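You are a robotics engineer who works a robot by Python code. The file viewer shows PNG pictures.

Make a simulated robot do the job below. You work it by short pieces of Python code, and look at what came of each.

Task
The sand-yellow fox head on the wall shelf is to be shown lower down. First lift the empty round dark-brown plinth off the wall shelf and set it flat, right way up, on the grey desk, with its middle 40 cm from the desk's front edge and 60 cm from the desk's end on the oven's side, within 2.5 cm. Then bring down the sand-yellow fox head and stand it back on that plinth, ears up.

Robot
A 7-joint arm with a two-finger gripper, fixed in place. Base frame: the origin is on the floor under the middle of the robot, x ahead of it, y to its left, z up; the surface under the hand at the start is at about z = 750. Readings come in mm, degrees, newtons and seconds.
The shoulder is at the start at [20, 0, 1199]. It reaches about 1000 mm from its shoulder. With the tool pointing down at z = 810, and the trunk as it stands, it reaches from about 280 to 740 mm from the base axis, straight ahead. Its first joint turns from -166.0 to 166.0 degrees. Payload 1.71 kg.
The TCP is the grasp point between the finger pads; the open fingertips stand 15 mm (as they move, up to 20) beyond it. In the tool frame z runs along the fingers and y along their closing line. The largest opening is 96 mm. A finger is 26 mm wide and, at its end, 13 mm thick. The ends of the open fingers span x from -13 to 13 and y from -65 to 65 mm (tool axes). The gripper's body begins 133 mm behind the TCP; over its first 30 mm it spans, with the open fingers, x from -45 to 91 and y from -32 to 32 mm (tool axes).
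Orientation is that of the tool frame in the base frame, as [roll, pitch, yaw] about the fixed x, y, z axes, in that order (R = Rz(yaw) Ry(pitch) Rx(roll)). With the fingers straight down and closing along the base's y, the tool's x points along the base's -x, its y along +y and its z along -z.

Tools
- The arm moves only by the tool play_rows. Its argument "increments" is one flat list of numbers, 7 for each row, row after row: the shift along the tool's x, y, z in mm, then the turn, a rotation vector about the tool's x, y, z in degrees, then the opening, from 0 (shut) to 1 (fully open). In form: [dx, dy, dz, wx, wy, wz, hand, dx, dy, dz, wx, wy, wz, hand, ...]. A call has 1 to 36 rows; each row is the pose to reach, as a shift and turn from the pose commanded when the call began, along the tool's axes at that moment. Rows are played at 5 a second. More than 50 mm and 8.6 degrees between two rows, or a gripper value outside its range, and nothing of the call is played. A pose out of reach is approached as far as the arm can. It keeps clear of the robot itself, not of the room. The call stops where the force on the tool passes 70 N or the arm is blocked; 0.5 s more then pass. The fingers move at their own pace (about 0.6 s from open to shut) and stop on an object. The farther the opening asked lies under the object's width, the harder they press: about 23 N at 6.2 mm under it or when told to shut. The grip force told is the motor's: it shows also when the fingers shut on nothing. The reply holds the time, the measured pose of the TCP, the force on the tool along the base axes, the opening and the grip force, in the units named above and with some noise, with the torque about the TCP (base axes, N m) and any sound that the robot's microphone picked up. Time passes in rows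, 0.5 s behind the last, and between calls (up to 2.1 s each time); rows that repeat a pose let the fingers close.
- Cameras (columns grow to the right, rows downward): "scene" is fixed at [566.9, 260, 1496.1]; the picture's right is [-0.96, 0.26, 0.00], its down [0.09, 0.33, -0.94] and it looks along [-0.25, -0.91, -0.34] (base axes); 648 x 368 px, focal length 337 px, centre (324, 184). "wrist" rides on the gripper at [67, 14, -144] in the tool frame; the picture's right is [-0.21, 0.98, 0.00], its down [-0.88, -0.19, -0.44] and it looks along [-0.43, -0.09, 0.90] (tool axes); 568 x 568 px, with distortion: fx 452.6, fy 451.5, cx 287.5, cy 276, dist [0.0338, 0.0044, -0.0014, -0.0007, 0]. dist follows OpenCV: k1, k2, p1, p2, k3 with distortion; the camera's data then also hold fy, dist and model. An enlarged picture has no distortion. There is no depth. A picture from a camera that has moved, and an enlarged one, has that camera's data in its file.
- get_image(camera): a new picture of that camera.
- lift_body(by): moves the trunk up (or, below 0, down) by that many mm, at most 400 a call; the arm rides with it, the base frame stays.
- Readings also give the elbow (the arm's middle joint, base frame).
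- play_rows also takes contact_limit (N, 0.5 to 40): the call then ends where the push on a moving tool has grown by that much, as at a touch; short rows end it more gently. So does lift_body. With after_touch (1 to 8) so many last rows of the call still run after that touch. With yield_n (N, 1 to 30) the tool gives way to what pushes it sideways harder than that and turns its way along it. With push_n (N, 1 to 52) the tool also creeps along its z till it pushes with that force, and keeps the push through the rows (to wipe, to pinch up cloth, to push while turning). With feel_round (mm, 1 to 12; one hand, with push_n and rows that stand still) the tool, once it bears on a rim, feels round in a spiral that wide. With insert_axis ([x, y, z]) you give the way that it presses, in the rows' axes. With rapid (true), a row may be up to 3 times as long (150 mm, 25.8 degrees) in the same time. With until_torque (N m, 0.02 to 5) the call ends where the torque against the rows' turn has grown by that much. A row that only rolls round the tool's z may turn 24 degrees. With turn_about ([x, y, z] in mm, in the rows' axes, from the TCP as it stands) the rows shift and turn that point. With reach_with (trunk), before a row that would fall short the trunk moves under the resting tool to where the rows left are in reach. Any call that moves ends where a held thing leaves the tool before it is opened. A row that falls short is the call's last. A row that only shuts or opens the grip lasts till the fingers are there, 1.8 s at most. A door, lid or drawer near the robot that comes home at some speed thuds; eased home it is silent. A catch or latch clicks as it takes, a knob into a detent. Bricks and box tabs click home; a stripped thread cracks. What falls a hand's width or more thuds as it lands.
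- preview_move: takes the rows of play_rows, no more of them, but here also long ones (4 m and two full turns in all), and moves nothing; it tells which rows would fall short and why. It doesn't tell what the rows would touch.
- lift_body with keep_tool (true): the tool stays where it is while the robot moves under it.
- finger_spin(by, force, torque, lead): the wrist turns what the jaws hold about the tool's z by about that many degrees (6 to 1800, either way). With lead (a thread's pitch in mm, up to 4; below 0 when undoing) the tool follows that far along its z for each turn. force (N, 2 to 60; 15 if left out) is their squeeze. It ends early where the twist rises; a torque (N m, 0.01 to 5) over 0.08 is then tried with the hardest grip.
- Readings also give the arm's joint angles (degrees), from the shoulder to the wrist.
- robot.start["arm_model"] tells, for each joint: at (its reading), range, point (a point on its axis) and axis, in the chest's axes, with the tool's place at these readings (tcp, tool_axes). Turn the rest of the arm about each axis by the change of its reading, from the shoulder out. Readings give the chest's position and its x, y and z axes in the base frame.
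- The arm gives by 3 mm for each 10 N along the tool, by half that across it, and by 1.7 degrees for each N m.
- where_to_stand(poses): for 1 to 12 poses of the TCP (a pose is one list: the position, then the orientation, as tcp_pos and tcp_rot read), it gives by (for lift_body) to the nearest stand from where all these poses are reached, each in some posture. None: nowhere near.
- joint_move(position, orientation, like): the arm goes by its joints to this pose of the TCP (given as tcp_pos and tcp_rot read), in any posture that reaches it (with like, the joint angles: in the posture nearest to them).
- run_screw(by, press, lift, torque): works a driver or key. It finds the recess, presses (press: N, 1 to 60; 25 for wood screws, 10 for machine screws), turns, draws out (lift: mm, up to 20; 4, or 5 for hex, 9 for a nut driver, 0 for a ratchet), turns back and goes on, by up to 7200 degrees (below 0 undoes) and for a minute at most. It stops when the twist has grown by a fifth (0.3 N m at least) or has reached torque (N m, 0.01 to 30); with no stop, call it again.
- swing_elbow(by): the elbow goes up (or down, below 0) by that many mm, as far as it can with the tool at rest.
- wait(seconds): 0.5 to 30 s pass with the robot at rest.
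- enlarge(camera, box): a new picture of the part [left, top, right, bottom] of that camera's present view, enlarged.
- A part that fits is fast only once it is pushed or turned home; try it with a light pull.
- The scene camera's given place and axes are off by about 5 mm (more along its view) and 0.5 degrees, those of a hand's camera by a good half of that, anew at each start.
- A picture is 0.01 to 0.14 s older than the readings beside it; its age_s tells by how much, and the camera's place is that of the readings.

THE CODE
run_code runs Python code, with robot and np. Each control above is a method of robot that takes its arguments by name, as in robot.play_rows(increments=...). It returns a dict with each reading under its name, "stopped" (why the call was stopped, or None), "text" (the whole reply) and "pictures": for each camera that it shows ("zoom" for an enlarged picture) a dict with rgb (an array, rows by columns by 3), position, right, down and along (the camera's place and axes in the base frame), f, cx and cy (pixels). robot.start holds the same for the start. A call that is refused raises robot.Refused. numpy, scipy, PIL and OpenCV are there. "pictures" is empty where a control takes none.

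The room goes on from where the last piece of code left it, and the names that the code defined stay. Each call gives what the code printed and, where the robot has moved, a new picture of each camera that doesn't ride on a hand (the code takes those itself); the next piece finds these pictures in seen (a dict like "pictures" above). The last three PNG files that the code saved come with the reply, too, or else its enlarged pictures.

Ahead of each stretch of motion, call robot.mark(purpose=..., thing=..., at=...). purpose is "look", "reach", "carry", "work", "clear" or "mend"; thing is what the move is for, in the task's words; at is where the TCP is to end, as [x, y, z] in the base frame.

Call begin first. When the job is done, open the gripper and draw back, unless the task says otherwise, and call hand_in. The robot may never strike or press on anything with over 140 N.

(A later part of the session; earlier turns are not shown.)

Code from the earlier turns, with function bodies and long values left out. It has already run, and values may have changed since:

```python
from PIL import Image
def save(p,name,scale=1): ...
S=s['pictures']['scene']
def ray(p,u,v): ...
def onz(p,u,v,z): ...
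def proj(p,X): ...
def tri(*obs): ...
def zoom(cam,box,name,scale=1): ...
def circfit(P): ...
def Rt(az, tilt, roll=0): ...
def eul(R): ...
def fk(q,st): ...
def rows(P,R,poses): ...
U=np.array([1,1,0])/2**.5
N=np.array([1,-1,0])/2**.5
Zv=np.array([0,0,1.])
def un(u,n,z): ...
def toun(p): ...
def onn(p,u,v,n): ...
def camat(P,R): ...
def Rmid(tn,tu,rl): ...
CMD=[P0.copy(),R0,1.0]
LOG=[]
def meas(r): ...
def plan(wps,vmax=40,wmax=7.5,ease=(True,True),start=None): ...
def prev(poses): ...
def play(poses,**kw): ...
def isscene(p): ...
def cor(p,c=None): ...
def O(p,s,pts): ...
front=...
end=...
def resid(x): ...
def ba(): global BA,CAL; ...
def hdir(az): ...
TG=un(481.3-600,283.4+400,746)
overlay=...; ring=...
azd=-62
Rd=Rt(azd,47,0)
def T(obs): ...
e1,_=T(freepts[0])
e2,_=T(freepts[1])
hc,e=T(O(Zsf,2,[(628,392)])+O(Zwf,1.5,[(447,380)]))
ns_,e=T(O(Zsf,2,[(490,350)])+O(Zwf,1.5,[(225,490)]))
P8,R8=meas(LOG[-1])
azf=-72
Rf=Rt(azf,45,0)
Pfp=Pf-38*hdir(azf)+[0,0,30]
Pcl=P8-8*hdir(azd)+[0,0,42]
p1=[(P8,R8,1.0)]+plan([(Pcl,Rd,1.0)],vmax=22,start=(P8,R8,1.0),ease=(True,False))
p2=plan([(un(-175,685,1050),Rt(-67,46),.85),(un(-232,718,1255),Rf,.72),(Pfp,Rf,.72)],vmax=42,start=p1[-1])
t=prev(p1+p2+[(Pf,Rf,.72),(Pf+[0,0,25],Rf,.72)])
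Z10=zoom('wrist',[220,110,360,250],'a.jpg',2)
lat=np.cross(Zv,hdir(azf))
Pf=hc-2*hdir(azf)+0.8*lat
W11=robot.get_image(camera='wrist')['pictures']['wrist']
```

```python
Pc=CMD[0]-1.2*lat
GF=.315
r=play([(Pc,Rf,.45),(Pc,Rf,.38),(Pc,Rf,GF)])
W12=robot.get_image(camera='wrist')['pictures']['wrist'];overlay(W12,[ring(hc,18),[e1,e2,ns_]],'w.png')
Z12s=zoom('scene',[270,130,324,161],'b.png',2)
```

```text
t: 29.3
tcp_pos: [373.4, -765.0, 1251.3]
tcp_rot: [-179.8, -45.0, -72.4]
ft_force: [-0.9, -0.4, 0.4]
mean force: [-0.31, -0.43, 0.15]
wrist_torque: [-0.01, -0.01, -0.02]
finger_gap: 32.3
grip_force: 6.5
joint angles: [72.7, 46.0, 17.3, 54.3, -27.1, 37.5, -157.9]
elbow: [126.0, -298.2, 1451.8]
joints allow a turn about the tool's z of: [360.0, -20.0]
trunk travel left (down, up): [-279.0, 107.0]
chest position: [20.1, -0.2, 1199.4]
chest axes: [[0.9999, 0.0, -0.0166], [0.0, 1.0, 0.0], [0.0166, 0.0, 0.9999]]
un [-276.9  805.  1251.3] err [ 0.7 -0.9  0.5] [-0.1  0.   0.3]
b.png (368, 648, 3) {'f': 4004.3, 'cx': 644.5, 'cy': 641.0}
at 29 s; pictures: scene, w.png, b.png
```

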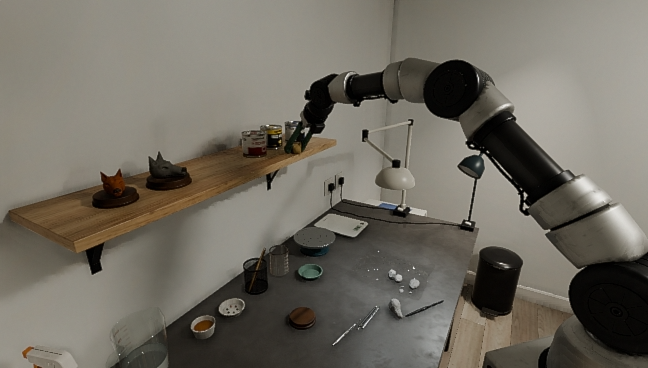

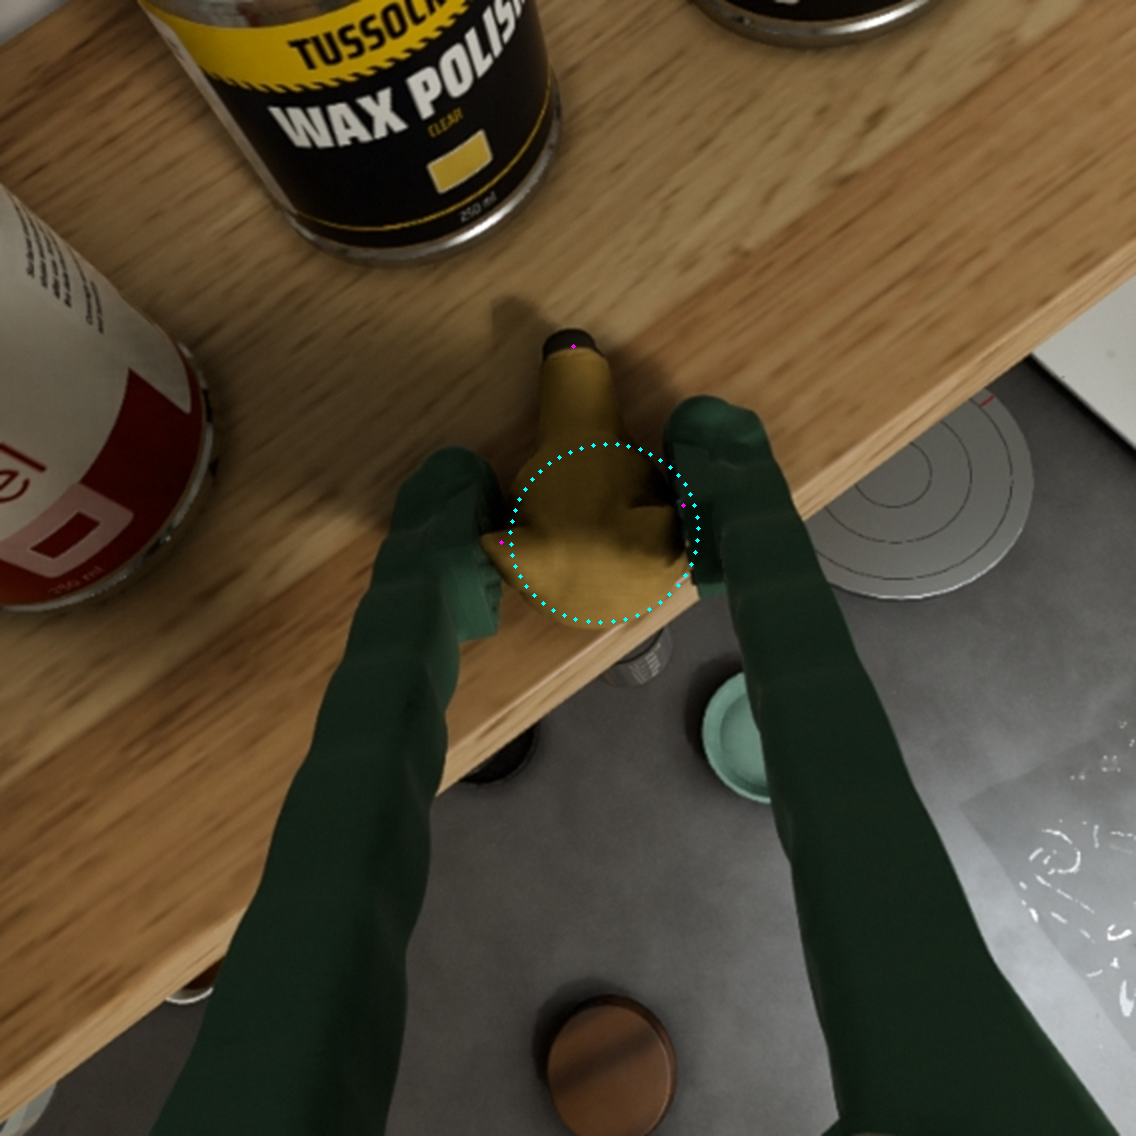

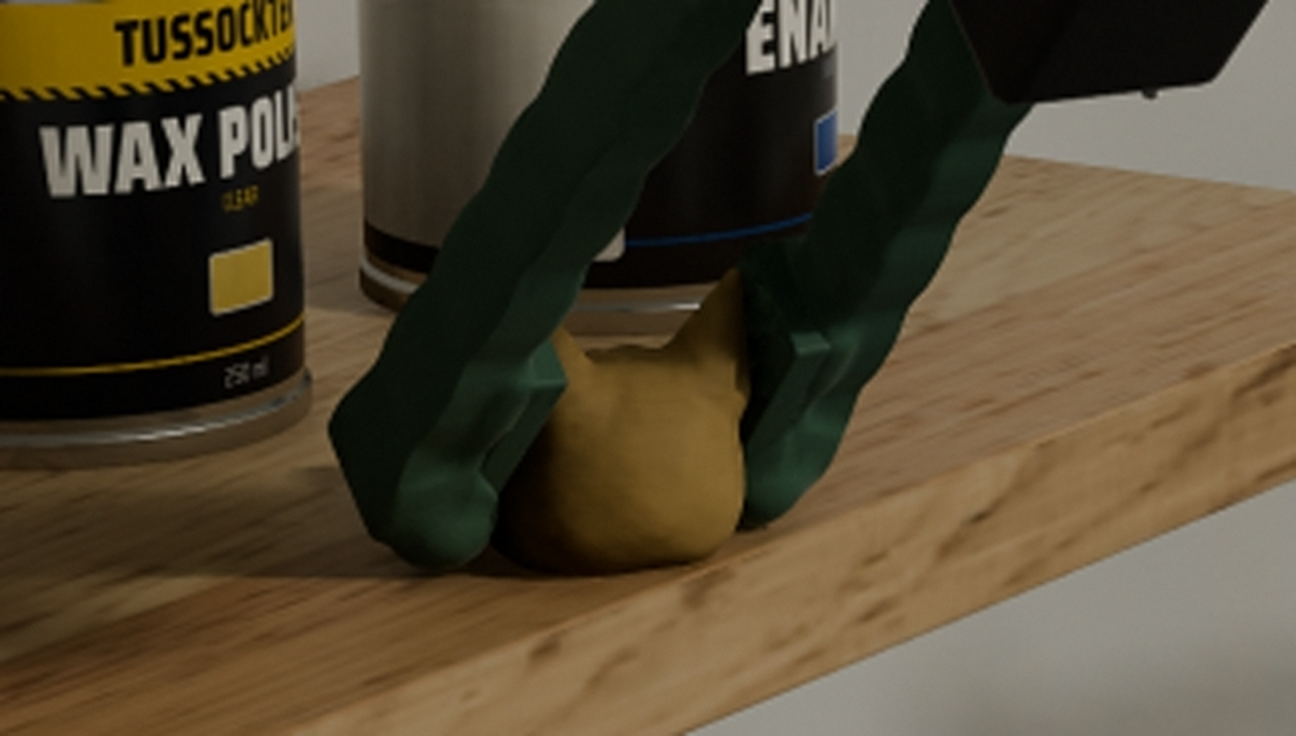

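```python
GF=.282
Pfg,Rfg=meas(LOG[-1])
TOP=TG.copy();TOP[2]=747.5+17.3
robot.mark(purpose='carry',thing='sand-yellow fox head',at=[float(v) for v in TOP-8*hdir(-66)+[0,0,24]])
r=play([(Pc,Rf,GF)]+plan([(Pc+[0,0,22],Rf,GF)],vmax=12,start=(Pc,Rf,GF)))
W13=robot.get_image(camera='wrist')['pictures']['wrist'];overlay(W13,[ring(TOP,38.6)],'w.png')
Z13s=zoom('scene',[270,125,324,156],'b.png',2)
```

```text
t: 30.6
tcp_pos: [375.0, -764.7, 1272.8]
tcp_rot: [-179.7, -45.0, -72.3]
ft_force: [0.1, -0.4, -0.5]
wrist_torque: [0.02, 0.02, -0.03]
finger_gap: 32.3
grip_force: 15.4
joint angles: [72.8, 45.9, 18.1, 51.2, -26.5, 40.8, -159.4]
elbow: [122.0, -298.3, 1454.2]
joints allow a turn about the tool's z of: [360.0, -20.0]
trunk travel left (down, up): [-279.0, 107.0]
chest position: [20.0, -0.2, 1199.4]
chest axes: [[0.9999, 0.0, -0.0165], [0.0, 1.0, 0.0], [0.0165, 0.0, 0.9999]]
un [-275.6  805.9 1272.8] err [ 2.3 -0.6  0. ] [0.1 0.  0.2]
b.png (368, 648, 3) {'f': 4004.3, 'cx': 644.5, 'cy': 700.4}
at 31 s; pictures: scene, w.png, b.png
```

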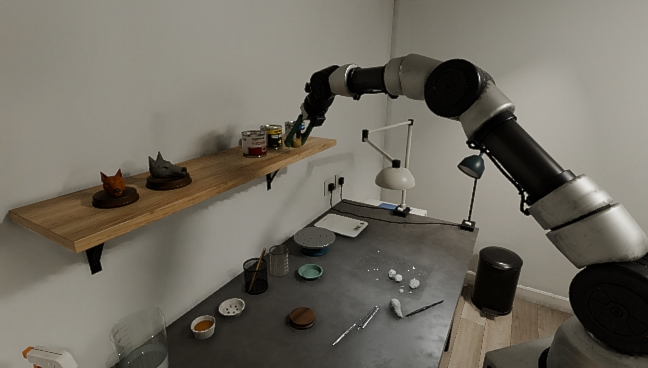

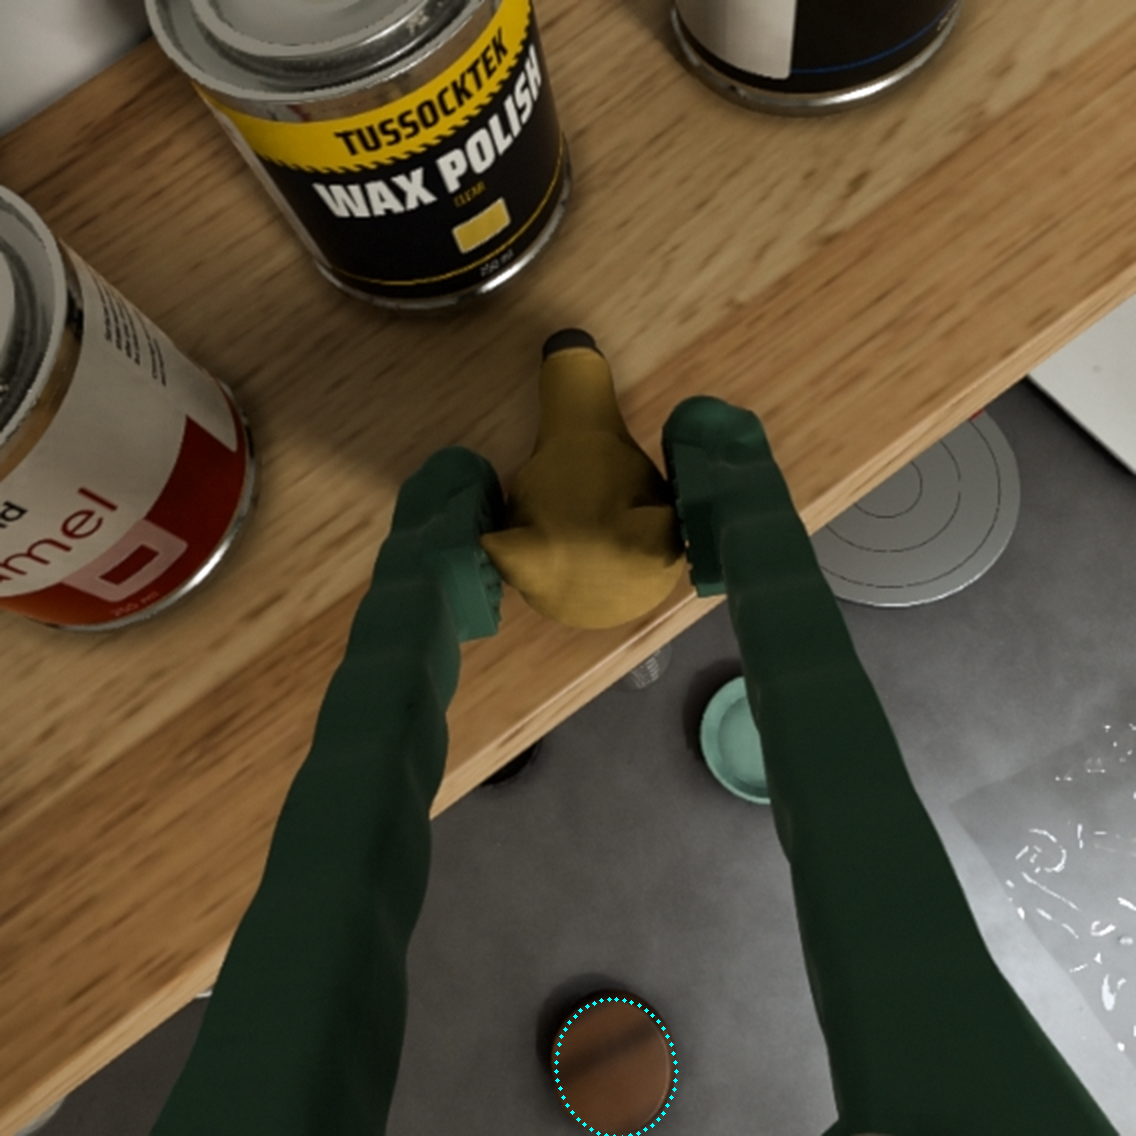

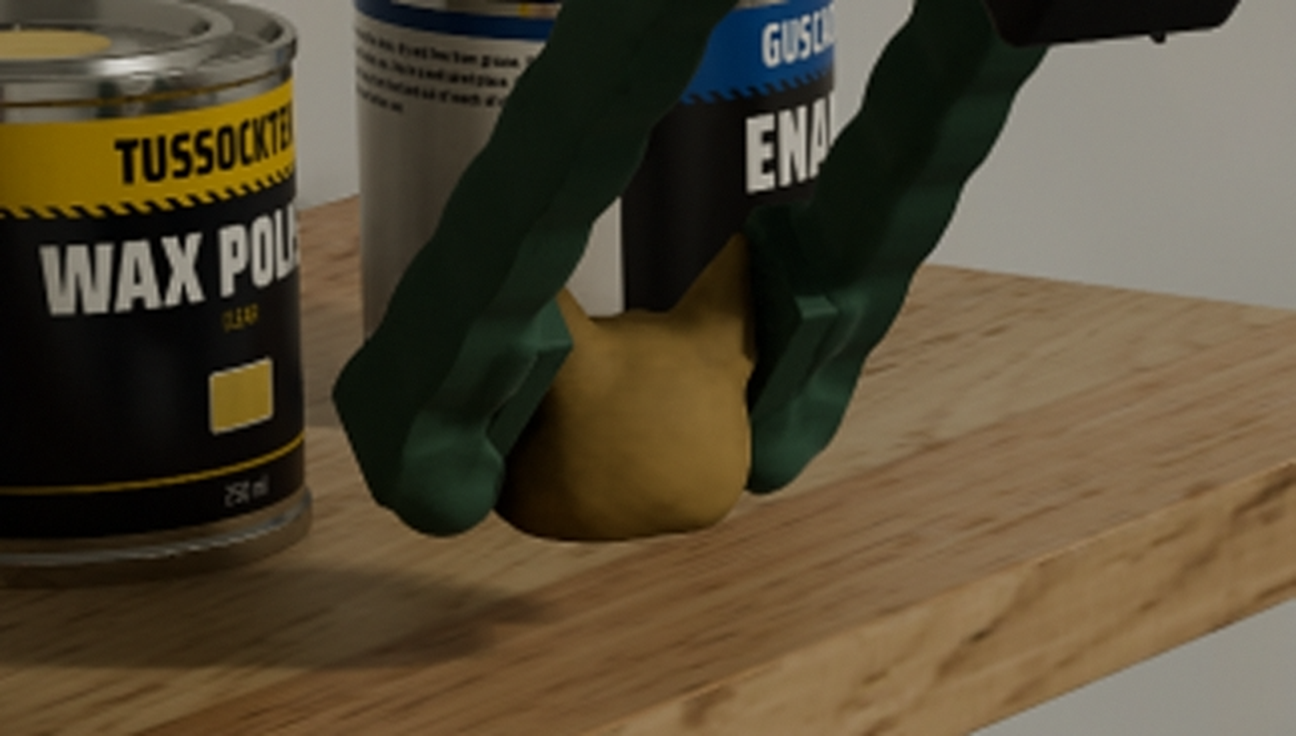

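```python
azp=-66;Rp=Rt(azp,45,0)
Pp=TOP-8*hdir(azp)+[0,0,24.3]
pp=plan([(un(-245,745,1276),Rf,GF),(un(-210,695,1245),Rt(-70,45),GF),(un(-175,680,1140),Rt(-68,45),GF),(Pp+[0,0,75],Rp,GF),(Pp+[0,0,25],Rp,GF)],vmax=32)
t=prev(pp+[(Pp-[0,0,6],Rp,GF)])
if 'every row' in t:
    robot.mark(purpose='carry',thing='sand-yellow fox head',at=[float(v) for v in Pp])
    r=play(pp)
    W14=robot.get_image(camera='wrist')['pictures']['wrist'];overlay(W14,[ring(TOP,38.6)],'w.png')
    Z14s=zoom('scene',[265,288,345,333],'a.png',2)
```

```text
22 rows: every row is in reach
t: 35.8
tcp_pos: [396.4, -560.4, 812.5]
tcp_rot: [179.9, -45.2, -66.0]
ft_force: [0.3, -0.4, -0.6]
wrist_torque: [0.04, 0.04, 0.03]
finger_gap: 32.3
grip_force: 14.9
joint angles: [28.0, 74.4, -34.6, 102.4, -11.7, -34.3, -127.9]
elbow: [359.4, -204.9, 1277.2]
joints allow a turn about the tool's z of: [360.0, -120.0]
trunk travel left (down, up): [-279.0, 107.0]
chest position: [20.2, -0.2, 1199.5]
chest axes: [[0.9999, 0.0, -0.0167], [0.0, 1.0, 0.0001], [0.0167, -0.0001, 0.9999]]
un [-116.   676.6  812.5] err [ 0.4 -0.5 -1.6] [-0.1  0.2  0. ]
a.png (368, 648, 3) {'f': 2732.3, 'cx': 477.9, 'cy': -840.6}
at 36 s; pictures: scene, w.png, a.png
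```

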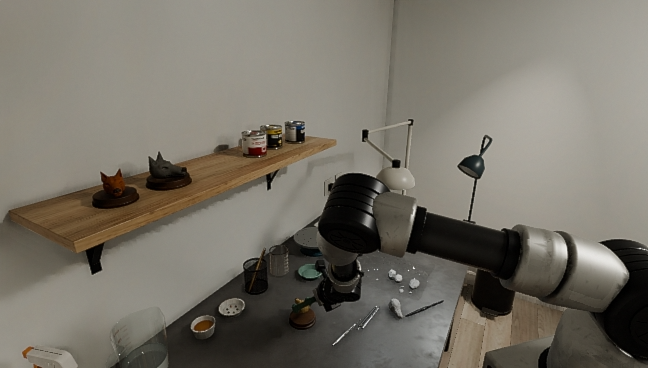

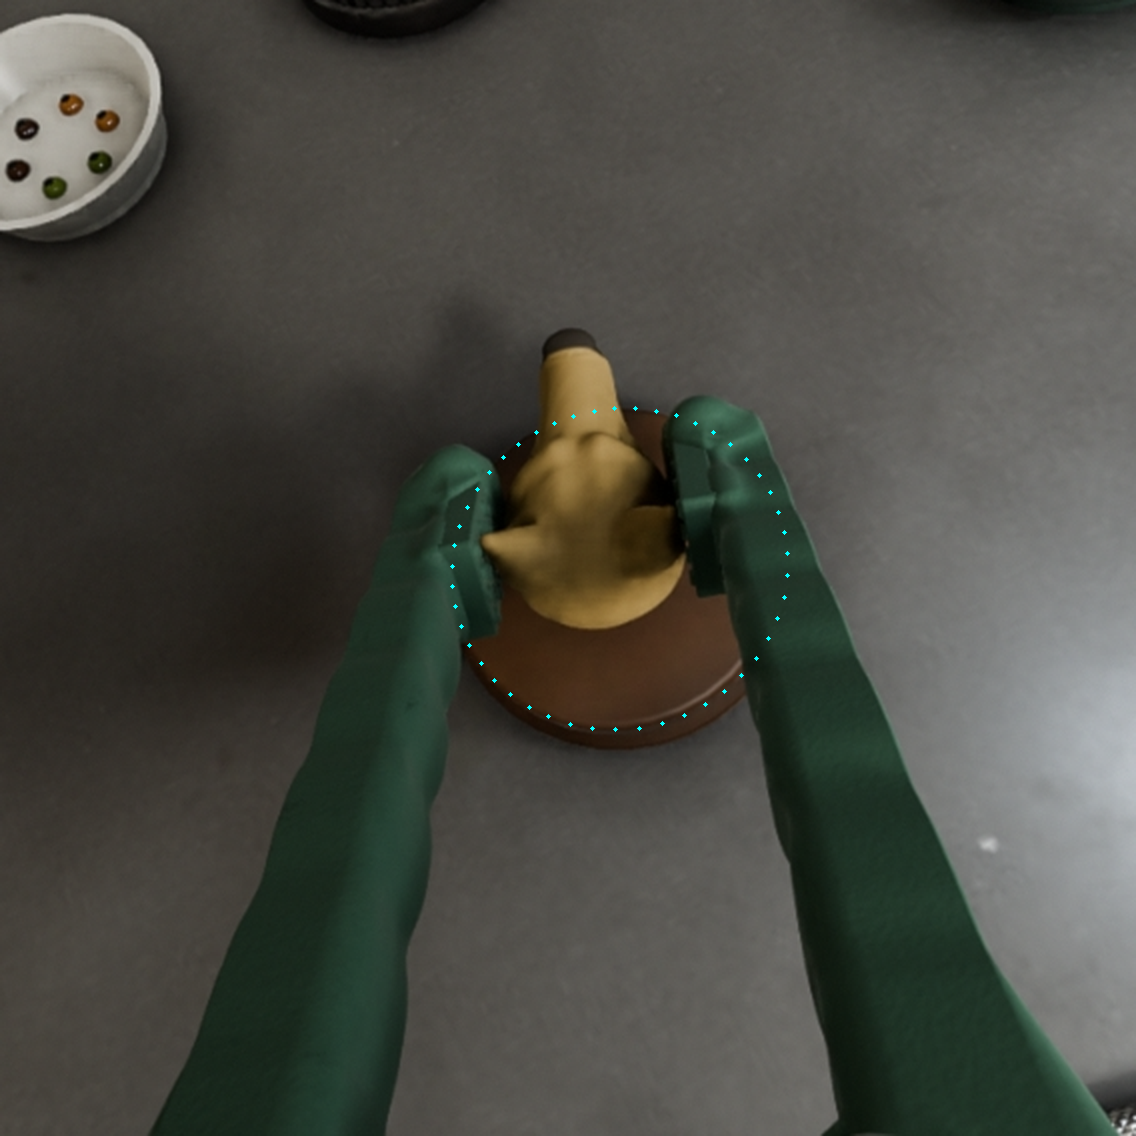

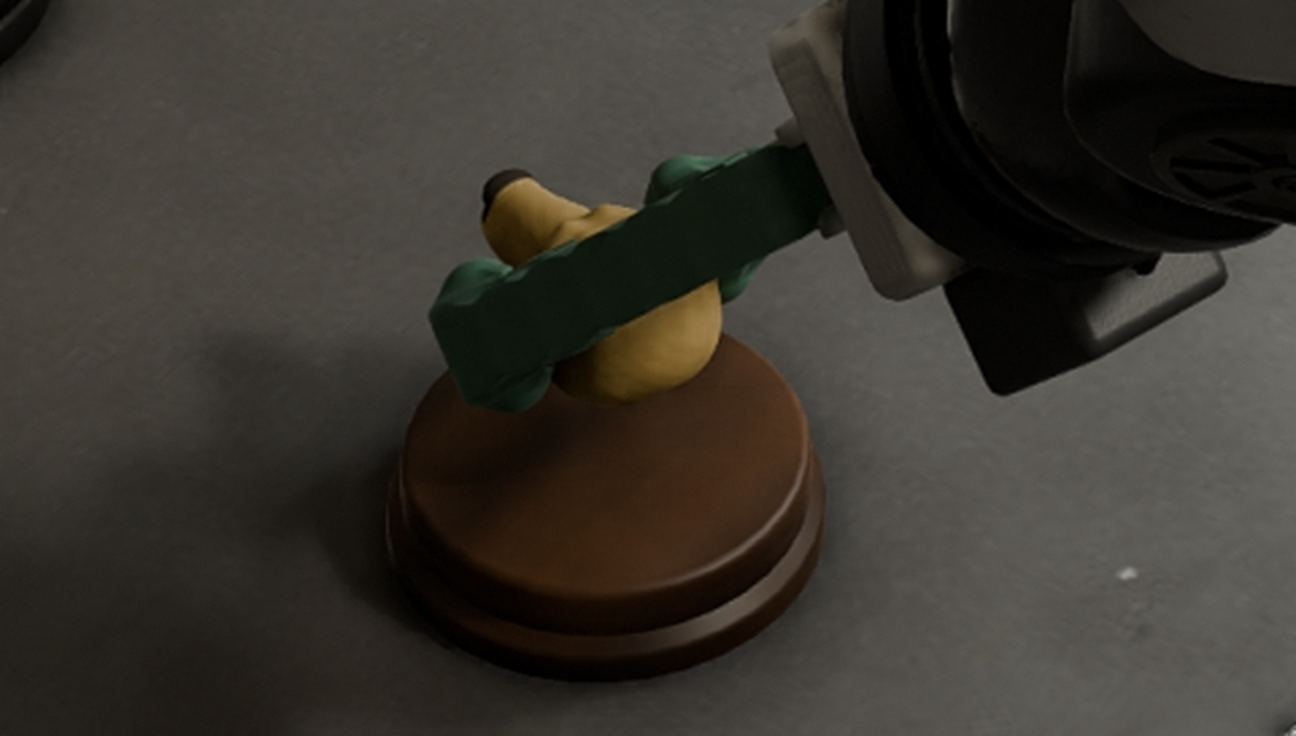

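```python
CMD[0]=meas(LOG[-1])[0]
Pp=TOP-9*hdir(azp)+[0,0,24.3]
pp=plan([(np.r_[Pp[:2],795],Rp,GF)],vmax=9,ease=(True,False))+[(np.r_[Pp[:2],z],Rp,GF) for z in (792.5,790.5,788.5,786.5,784.5)]
r=play(pp,contact_limit=3)
W15=robot.get_image(camera='wrist')['pictures']['wrist'];overlay(W15,[ring(TOP,38.6)],'w.png')
Z15s=zoom('scene',[265,288,345,333],'a.png',2)
```

```text
t: 38.2
tcp_pos: [396.3, -559.9, 789.2]
tcp_rot: [-180.0, -45.2, -66.0]
ft_force: [-0.6, -0.4, 0.4]
wrist_torque: [0.0, 0.04, 0.01]
finger_gap: 32.3
grip_force: 15.7
joint angles: [27.7, 77.9, -34.7, 100.5, -10.0, -35.1, -127.3]
elbow: [362.8, -203.4, 1252.0]
joints allow a turn about the tool's z of: [360.0, -120.0]
trunk travel left (down, up): [-279.0, 106.0]
chest position: [20.0, -0.3, 1199.5]
chest axes: [[0.9999, 0.0, -0.0165], [0.0, 1.0, 0.0001], [0.0165, -0.0001, 0.9999]]
stopped in row 8: the force on the tool changed by as much as was asked; the commanded pose now lies on the row's line, as far along as the tool got
un [-115.7  676.1  789.2] err [ 0.7 -1.   4.7] [0.  0.2 0. ]
a.png (368, 648, 3) {'f': 2732.3, 'cx': 477.9, 'cy': -840.6}
at 38 s; pictures: scene, w.png, a.png
```

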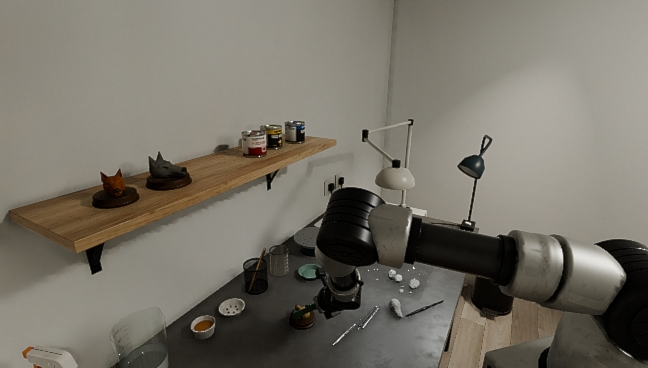

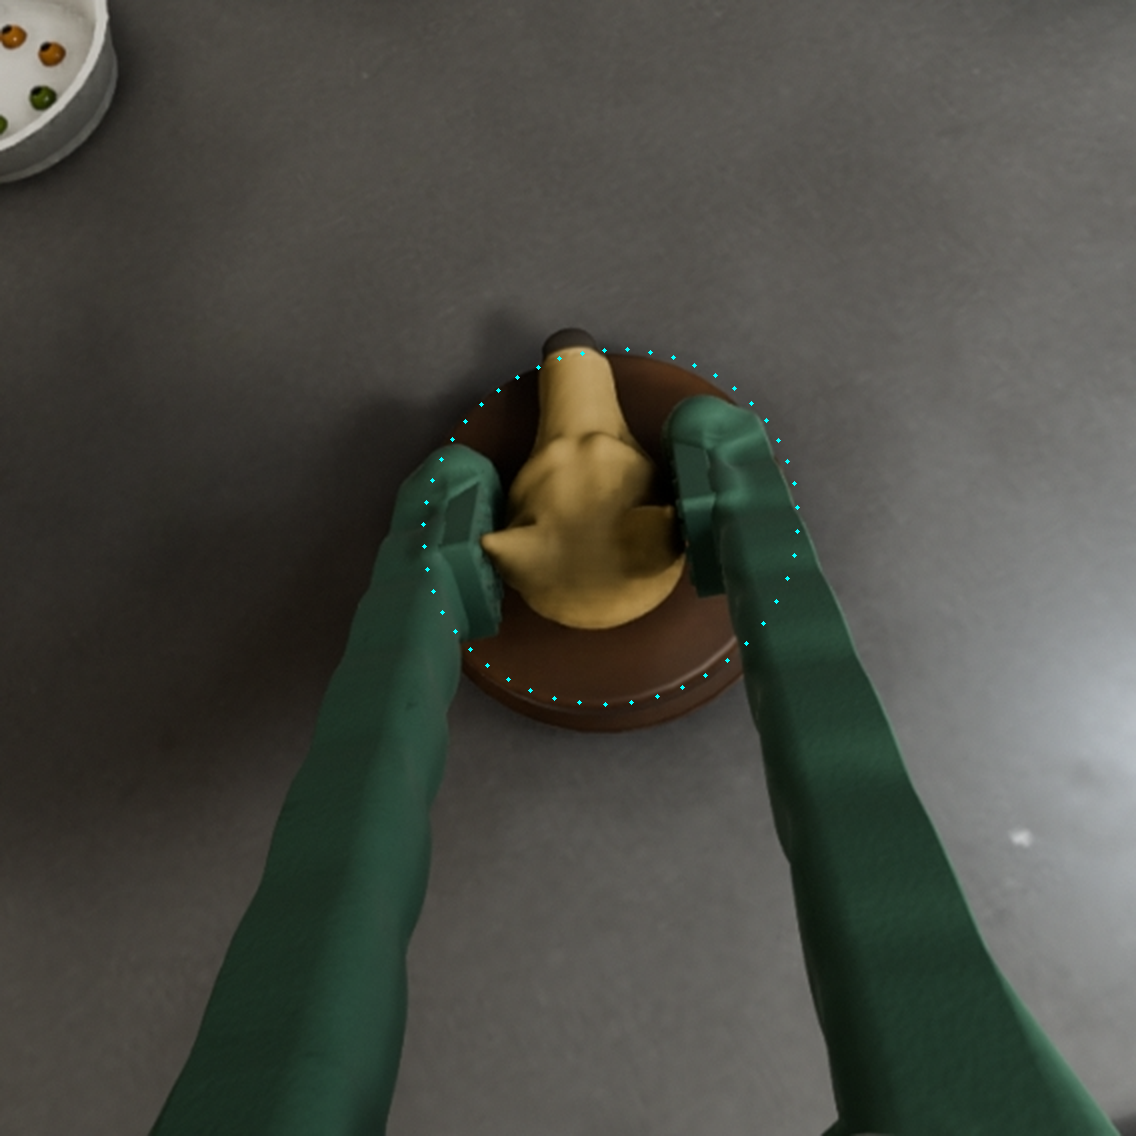

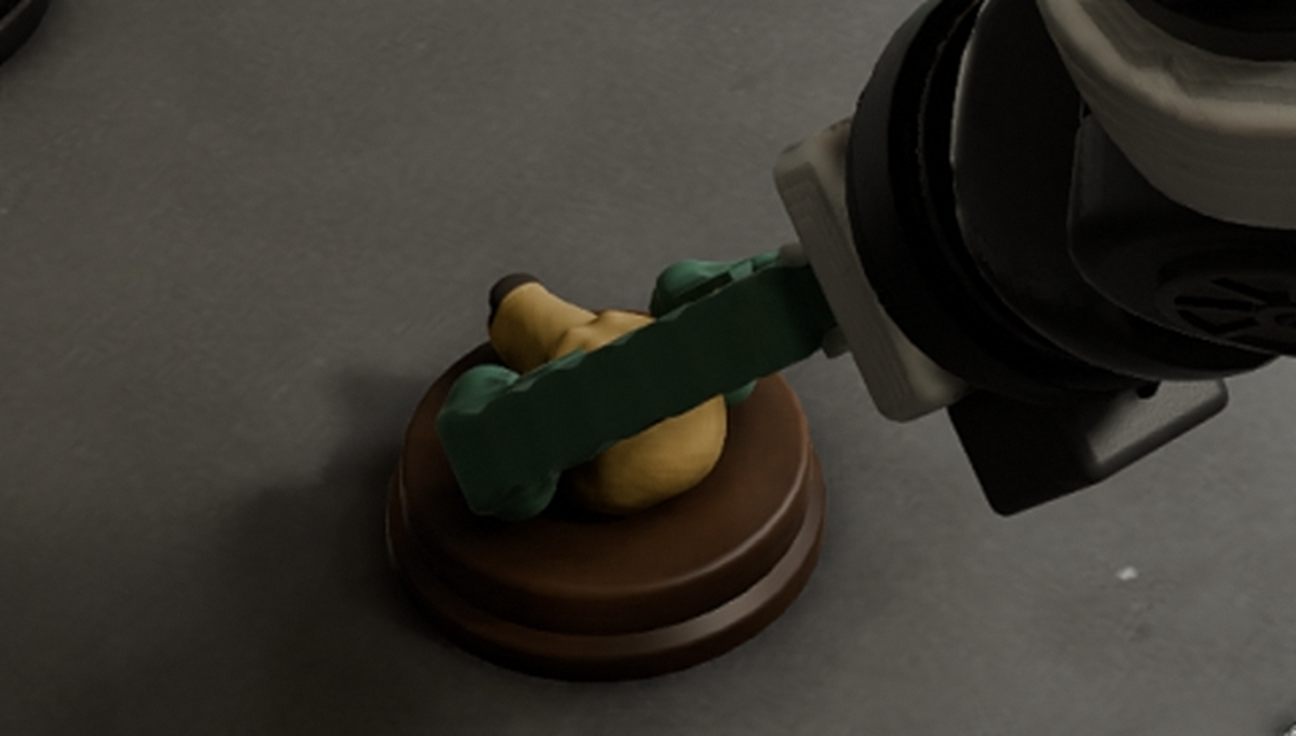

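```python
P,R=CMD[0],CMD[1]
Pe=P-70*hdir(azp)+[0,0,140]
pp=[(P,R,.42),(P+[0,0,1],R,.65)]+plan([(P-18*hdir(azp)+[0,0,32],Rp,1.0),(Pe,Rp,1.0)],vmax=35,start=(P+[0,0,1],R,.65))
t=prev(pp)
if 'every row' in t:
    robot.mark(purpose='clear',thing='sand-yellow fox head',at=[float(v) for v in Pe])
    r=play(pp)
    W16=robot.get_image(camera='wrist')['pictures']['wrist'];overlay(W16,[ring(TOP,38.6)],'w.png')
    Z16s=zoom('scene',[265,288,345,333],'a.png',2)
    S2=robot.get_image(camera='scene')['pictures']['scene']
    Image.fromarray(np.vstack([S['rgb'],S2['rgb']])).resize((1296,1472),Image.LANCZOS).save('b.png')
```

```text
9 rows: every row is in reach
t: 40.8
tcp_pos: [367.1, -494.9, 930.3]
tcp_rot: [-179.9, -44.9, -66.0]
ft_force: [1.0, 0.6, -0.2]
wrist_torque: [-0.03, 0.01, 0.0]
finger_gap: 96.0
grip_force: 0.1
joint angles: [21.1, 56.3, -39.0, 123.0, -16.2, -36.2, -129.9]
elbow: [337.2, -151.6, 1398.2]
joints allow a turn about the tool's z of: [360.0, -120.0]
trunk travel left (down, up): [-279.0, 106.0]
chest position: [20.1, -0.2, 1198.9]
chest axes: [[0.9999, 0.0, -0.0166], [0.0, 1.0, 0.0001], [0.0166, -0.0001, 0.9999]]
un [-90.4 609.5 930.3] err [-0.7  1.1  1.1] [ 0.1 -0.1  0. ]
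a.png (368, 648, 3) {'f': 2732.3, 'cx': 477.9, 'cy': -840.6}
at 41 s; pictures: scene, w.png, a.png, b.png
```

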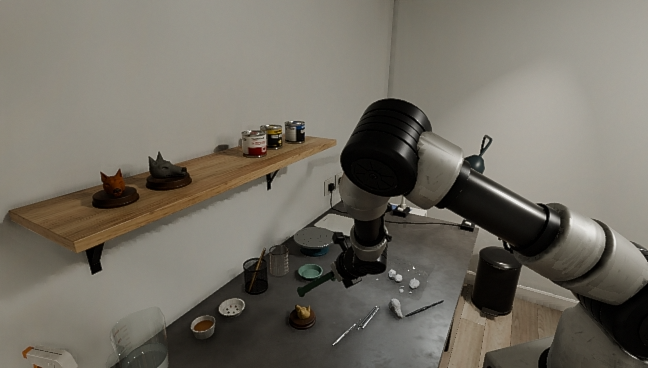

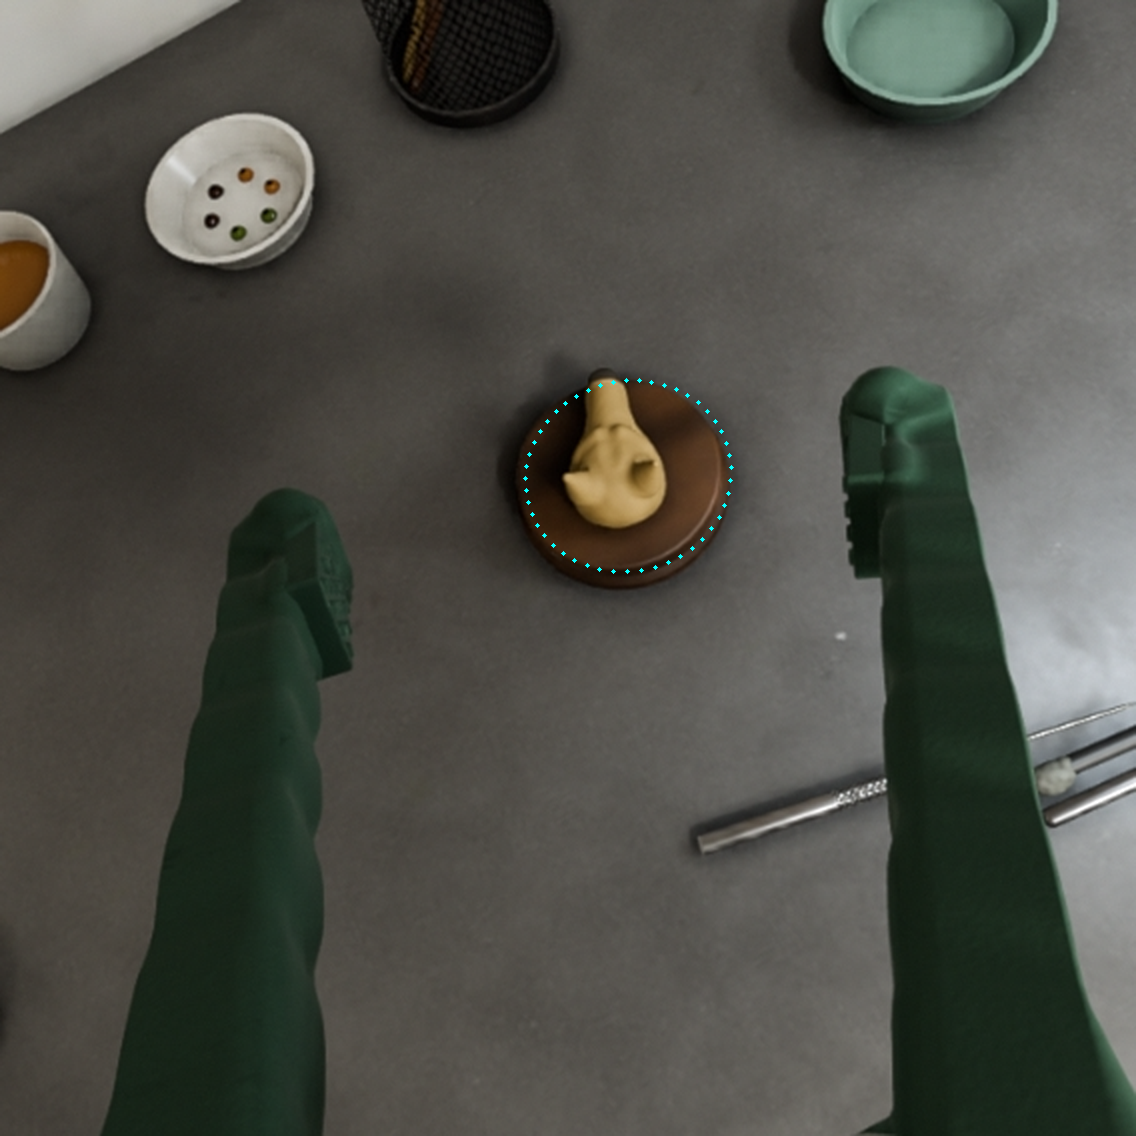

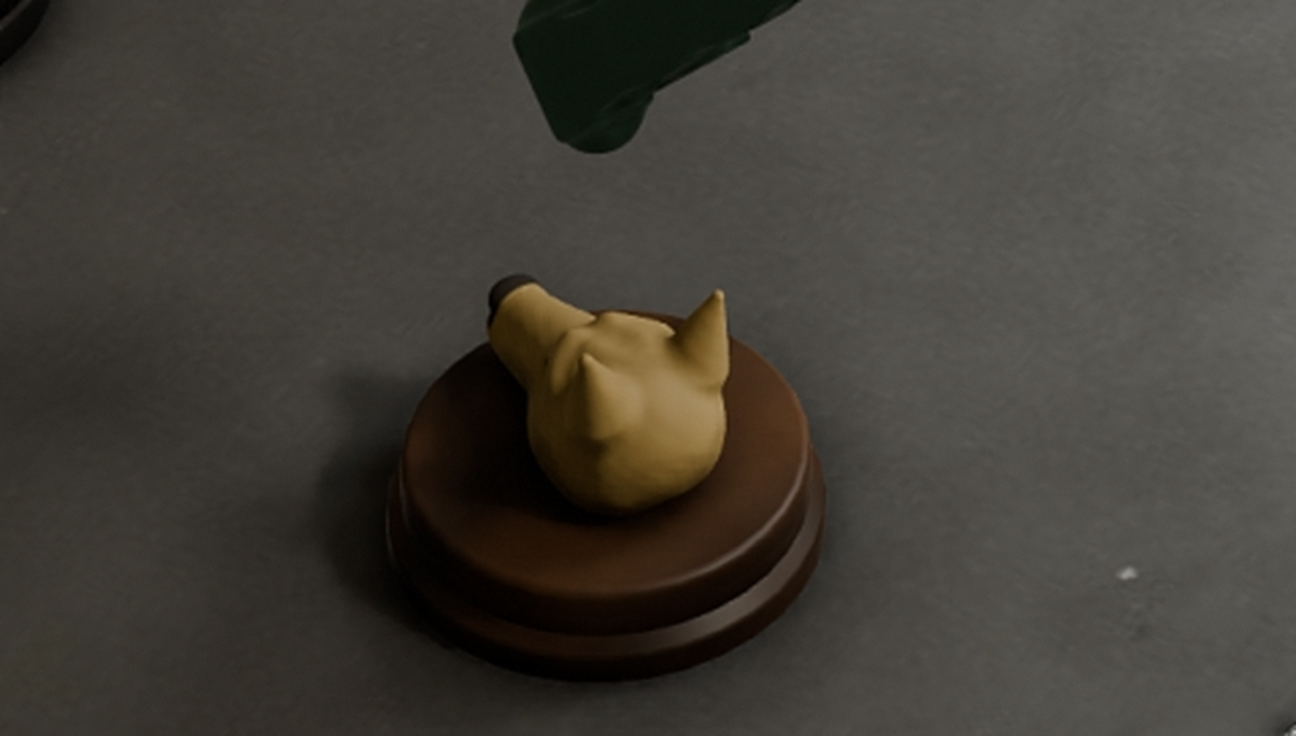

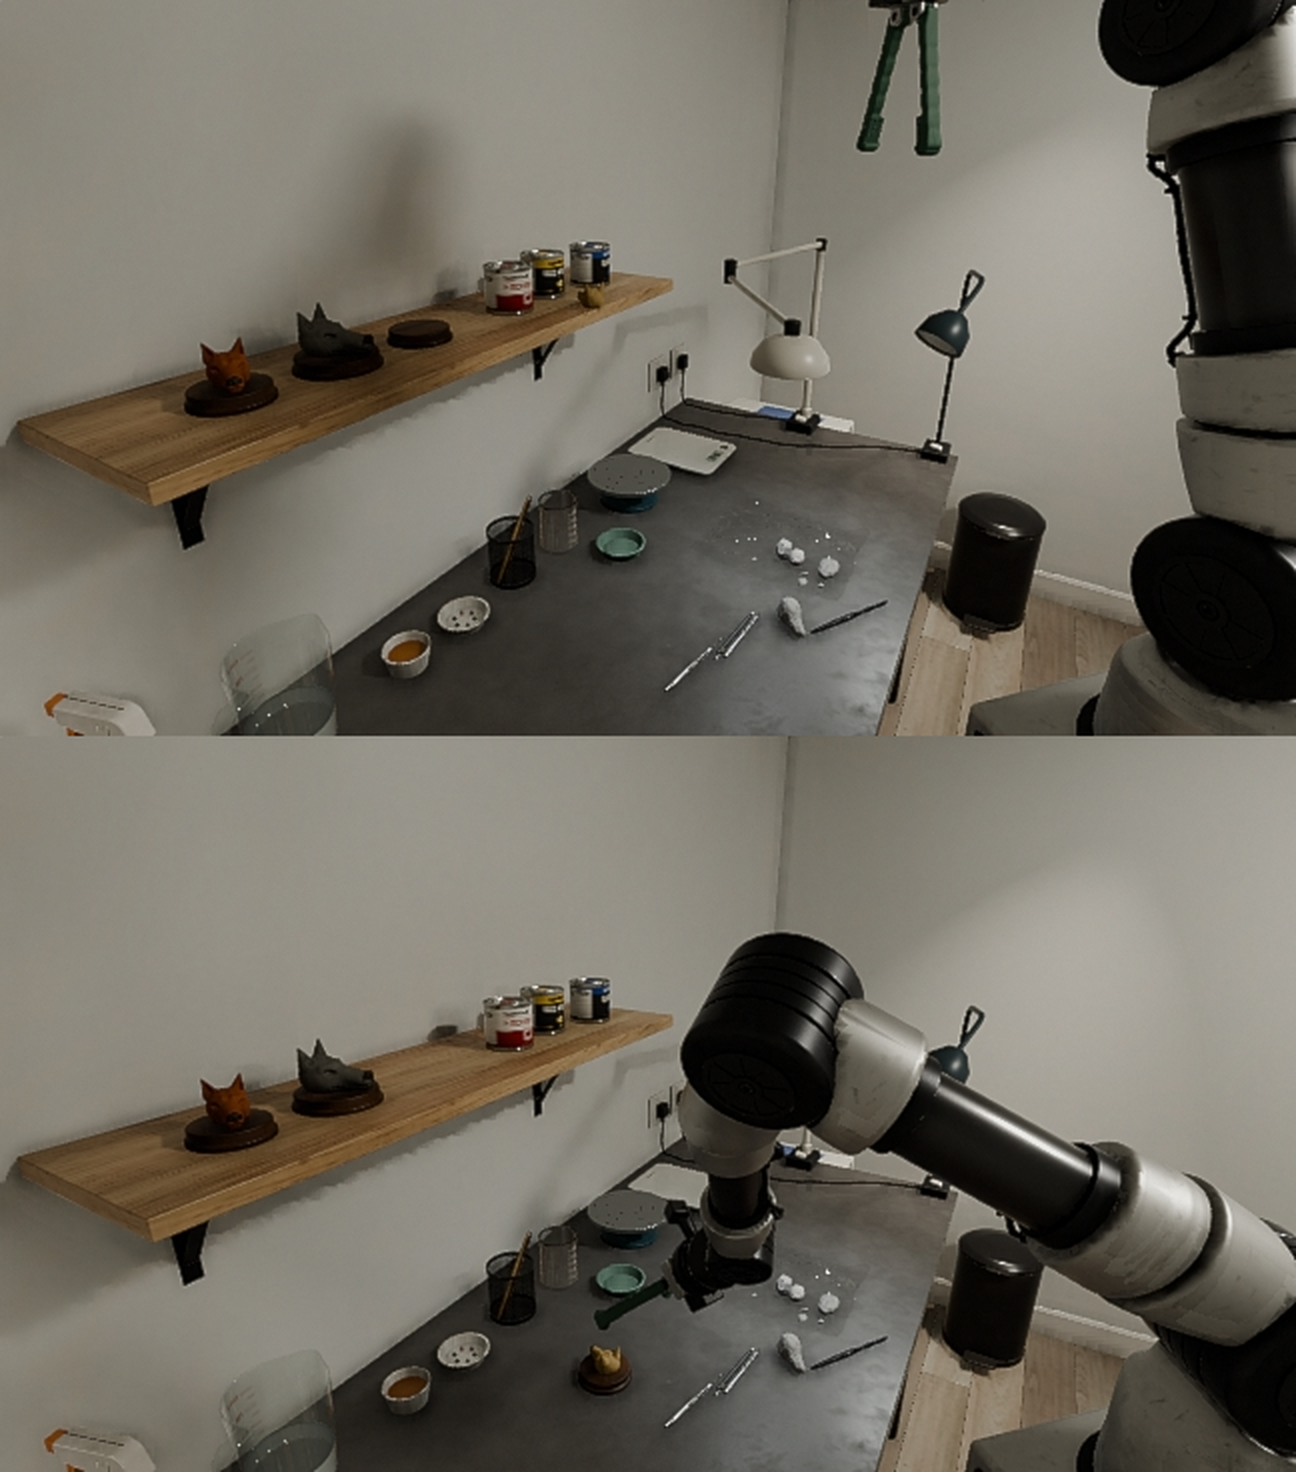

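```python
zd=747.5
nf=np.mean([onz(cor(o[0]),o[1],o[2],zd)@N for o in front]);ue=np.mean([onz(cor(o[0]),o[1],o[2],zd)@U for o in end])
for nm,p,pts,z in (('scene',Z16s,[(395,565),(440,628),(520,670),(600,681),(690,662),(770,615),(820,540)],zd),('wrist',W16,[(520,480),(530,440),(560,402),(640,379),(690,397),(720,440),(724,485),(690,548),(620,572)],zd+17.3)):
    c,e=circfit([toun(onz(cor(p),u/2,v/2,z)) for u,v in pts]);print(nm,'from front',round(c[1]-nf,1),'from oven end',round(ue-c[0],1),'r',round(c[2],1),e)
```

```text
scene from front 401.9 from oven end 594.9 r 41.1 0.52
wrist from front 401.2 from oven end 596.4 r 38.9 0.64
at 41 s; pictures: none, as the robot has not moved
```

Request:
hand_in()

```text
Handed in.
```

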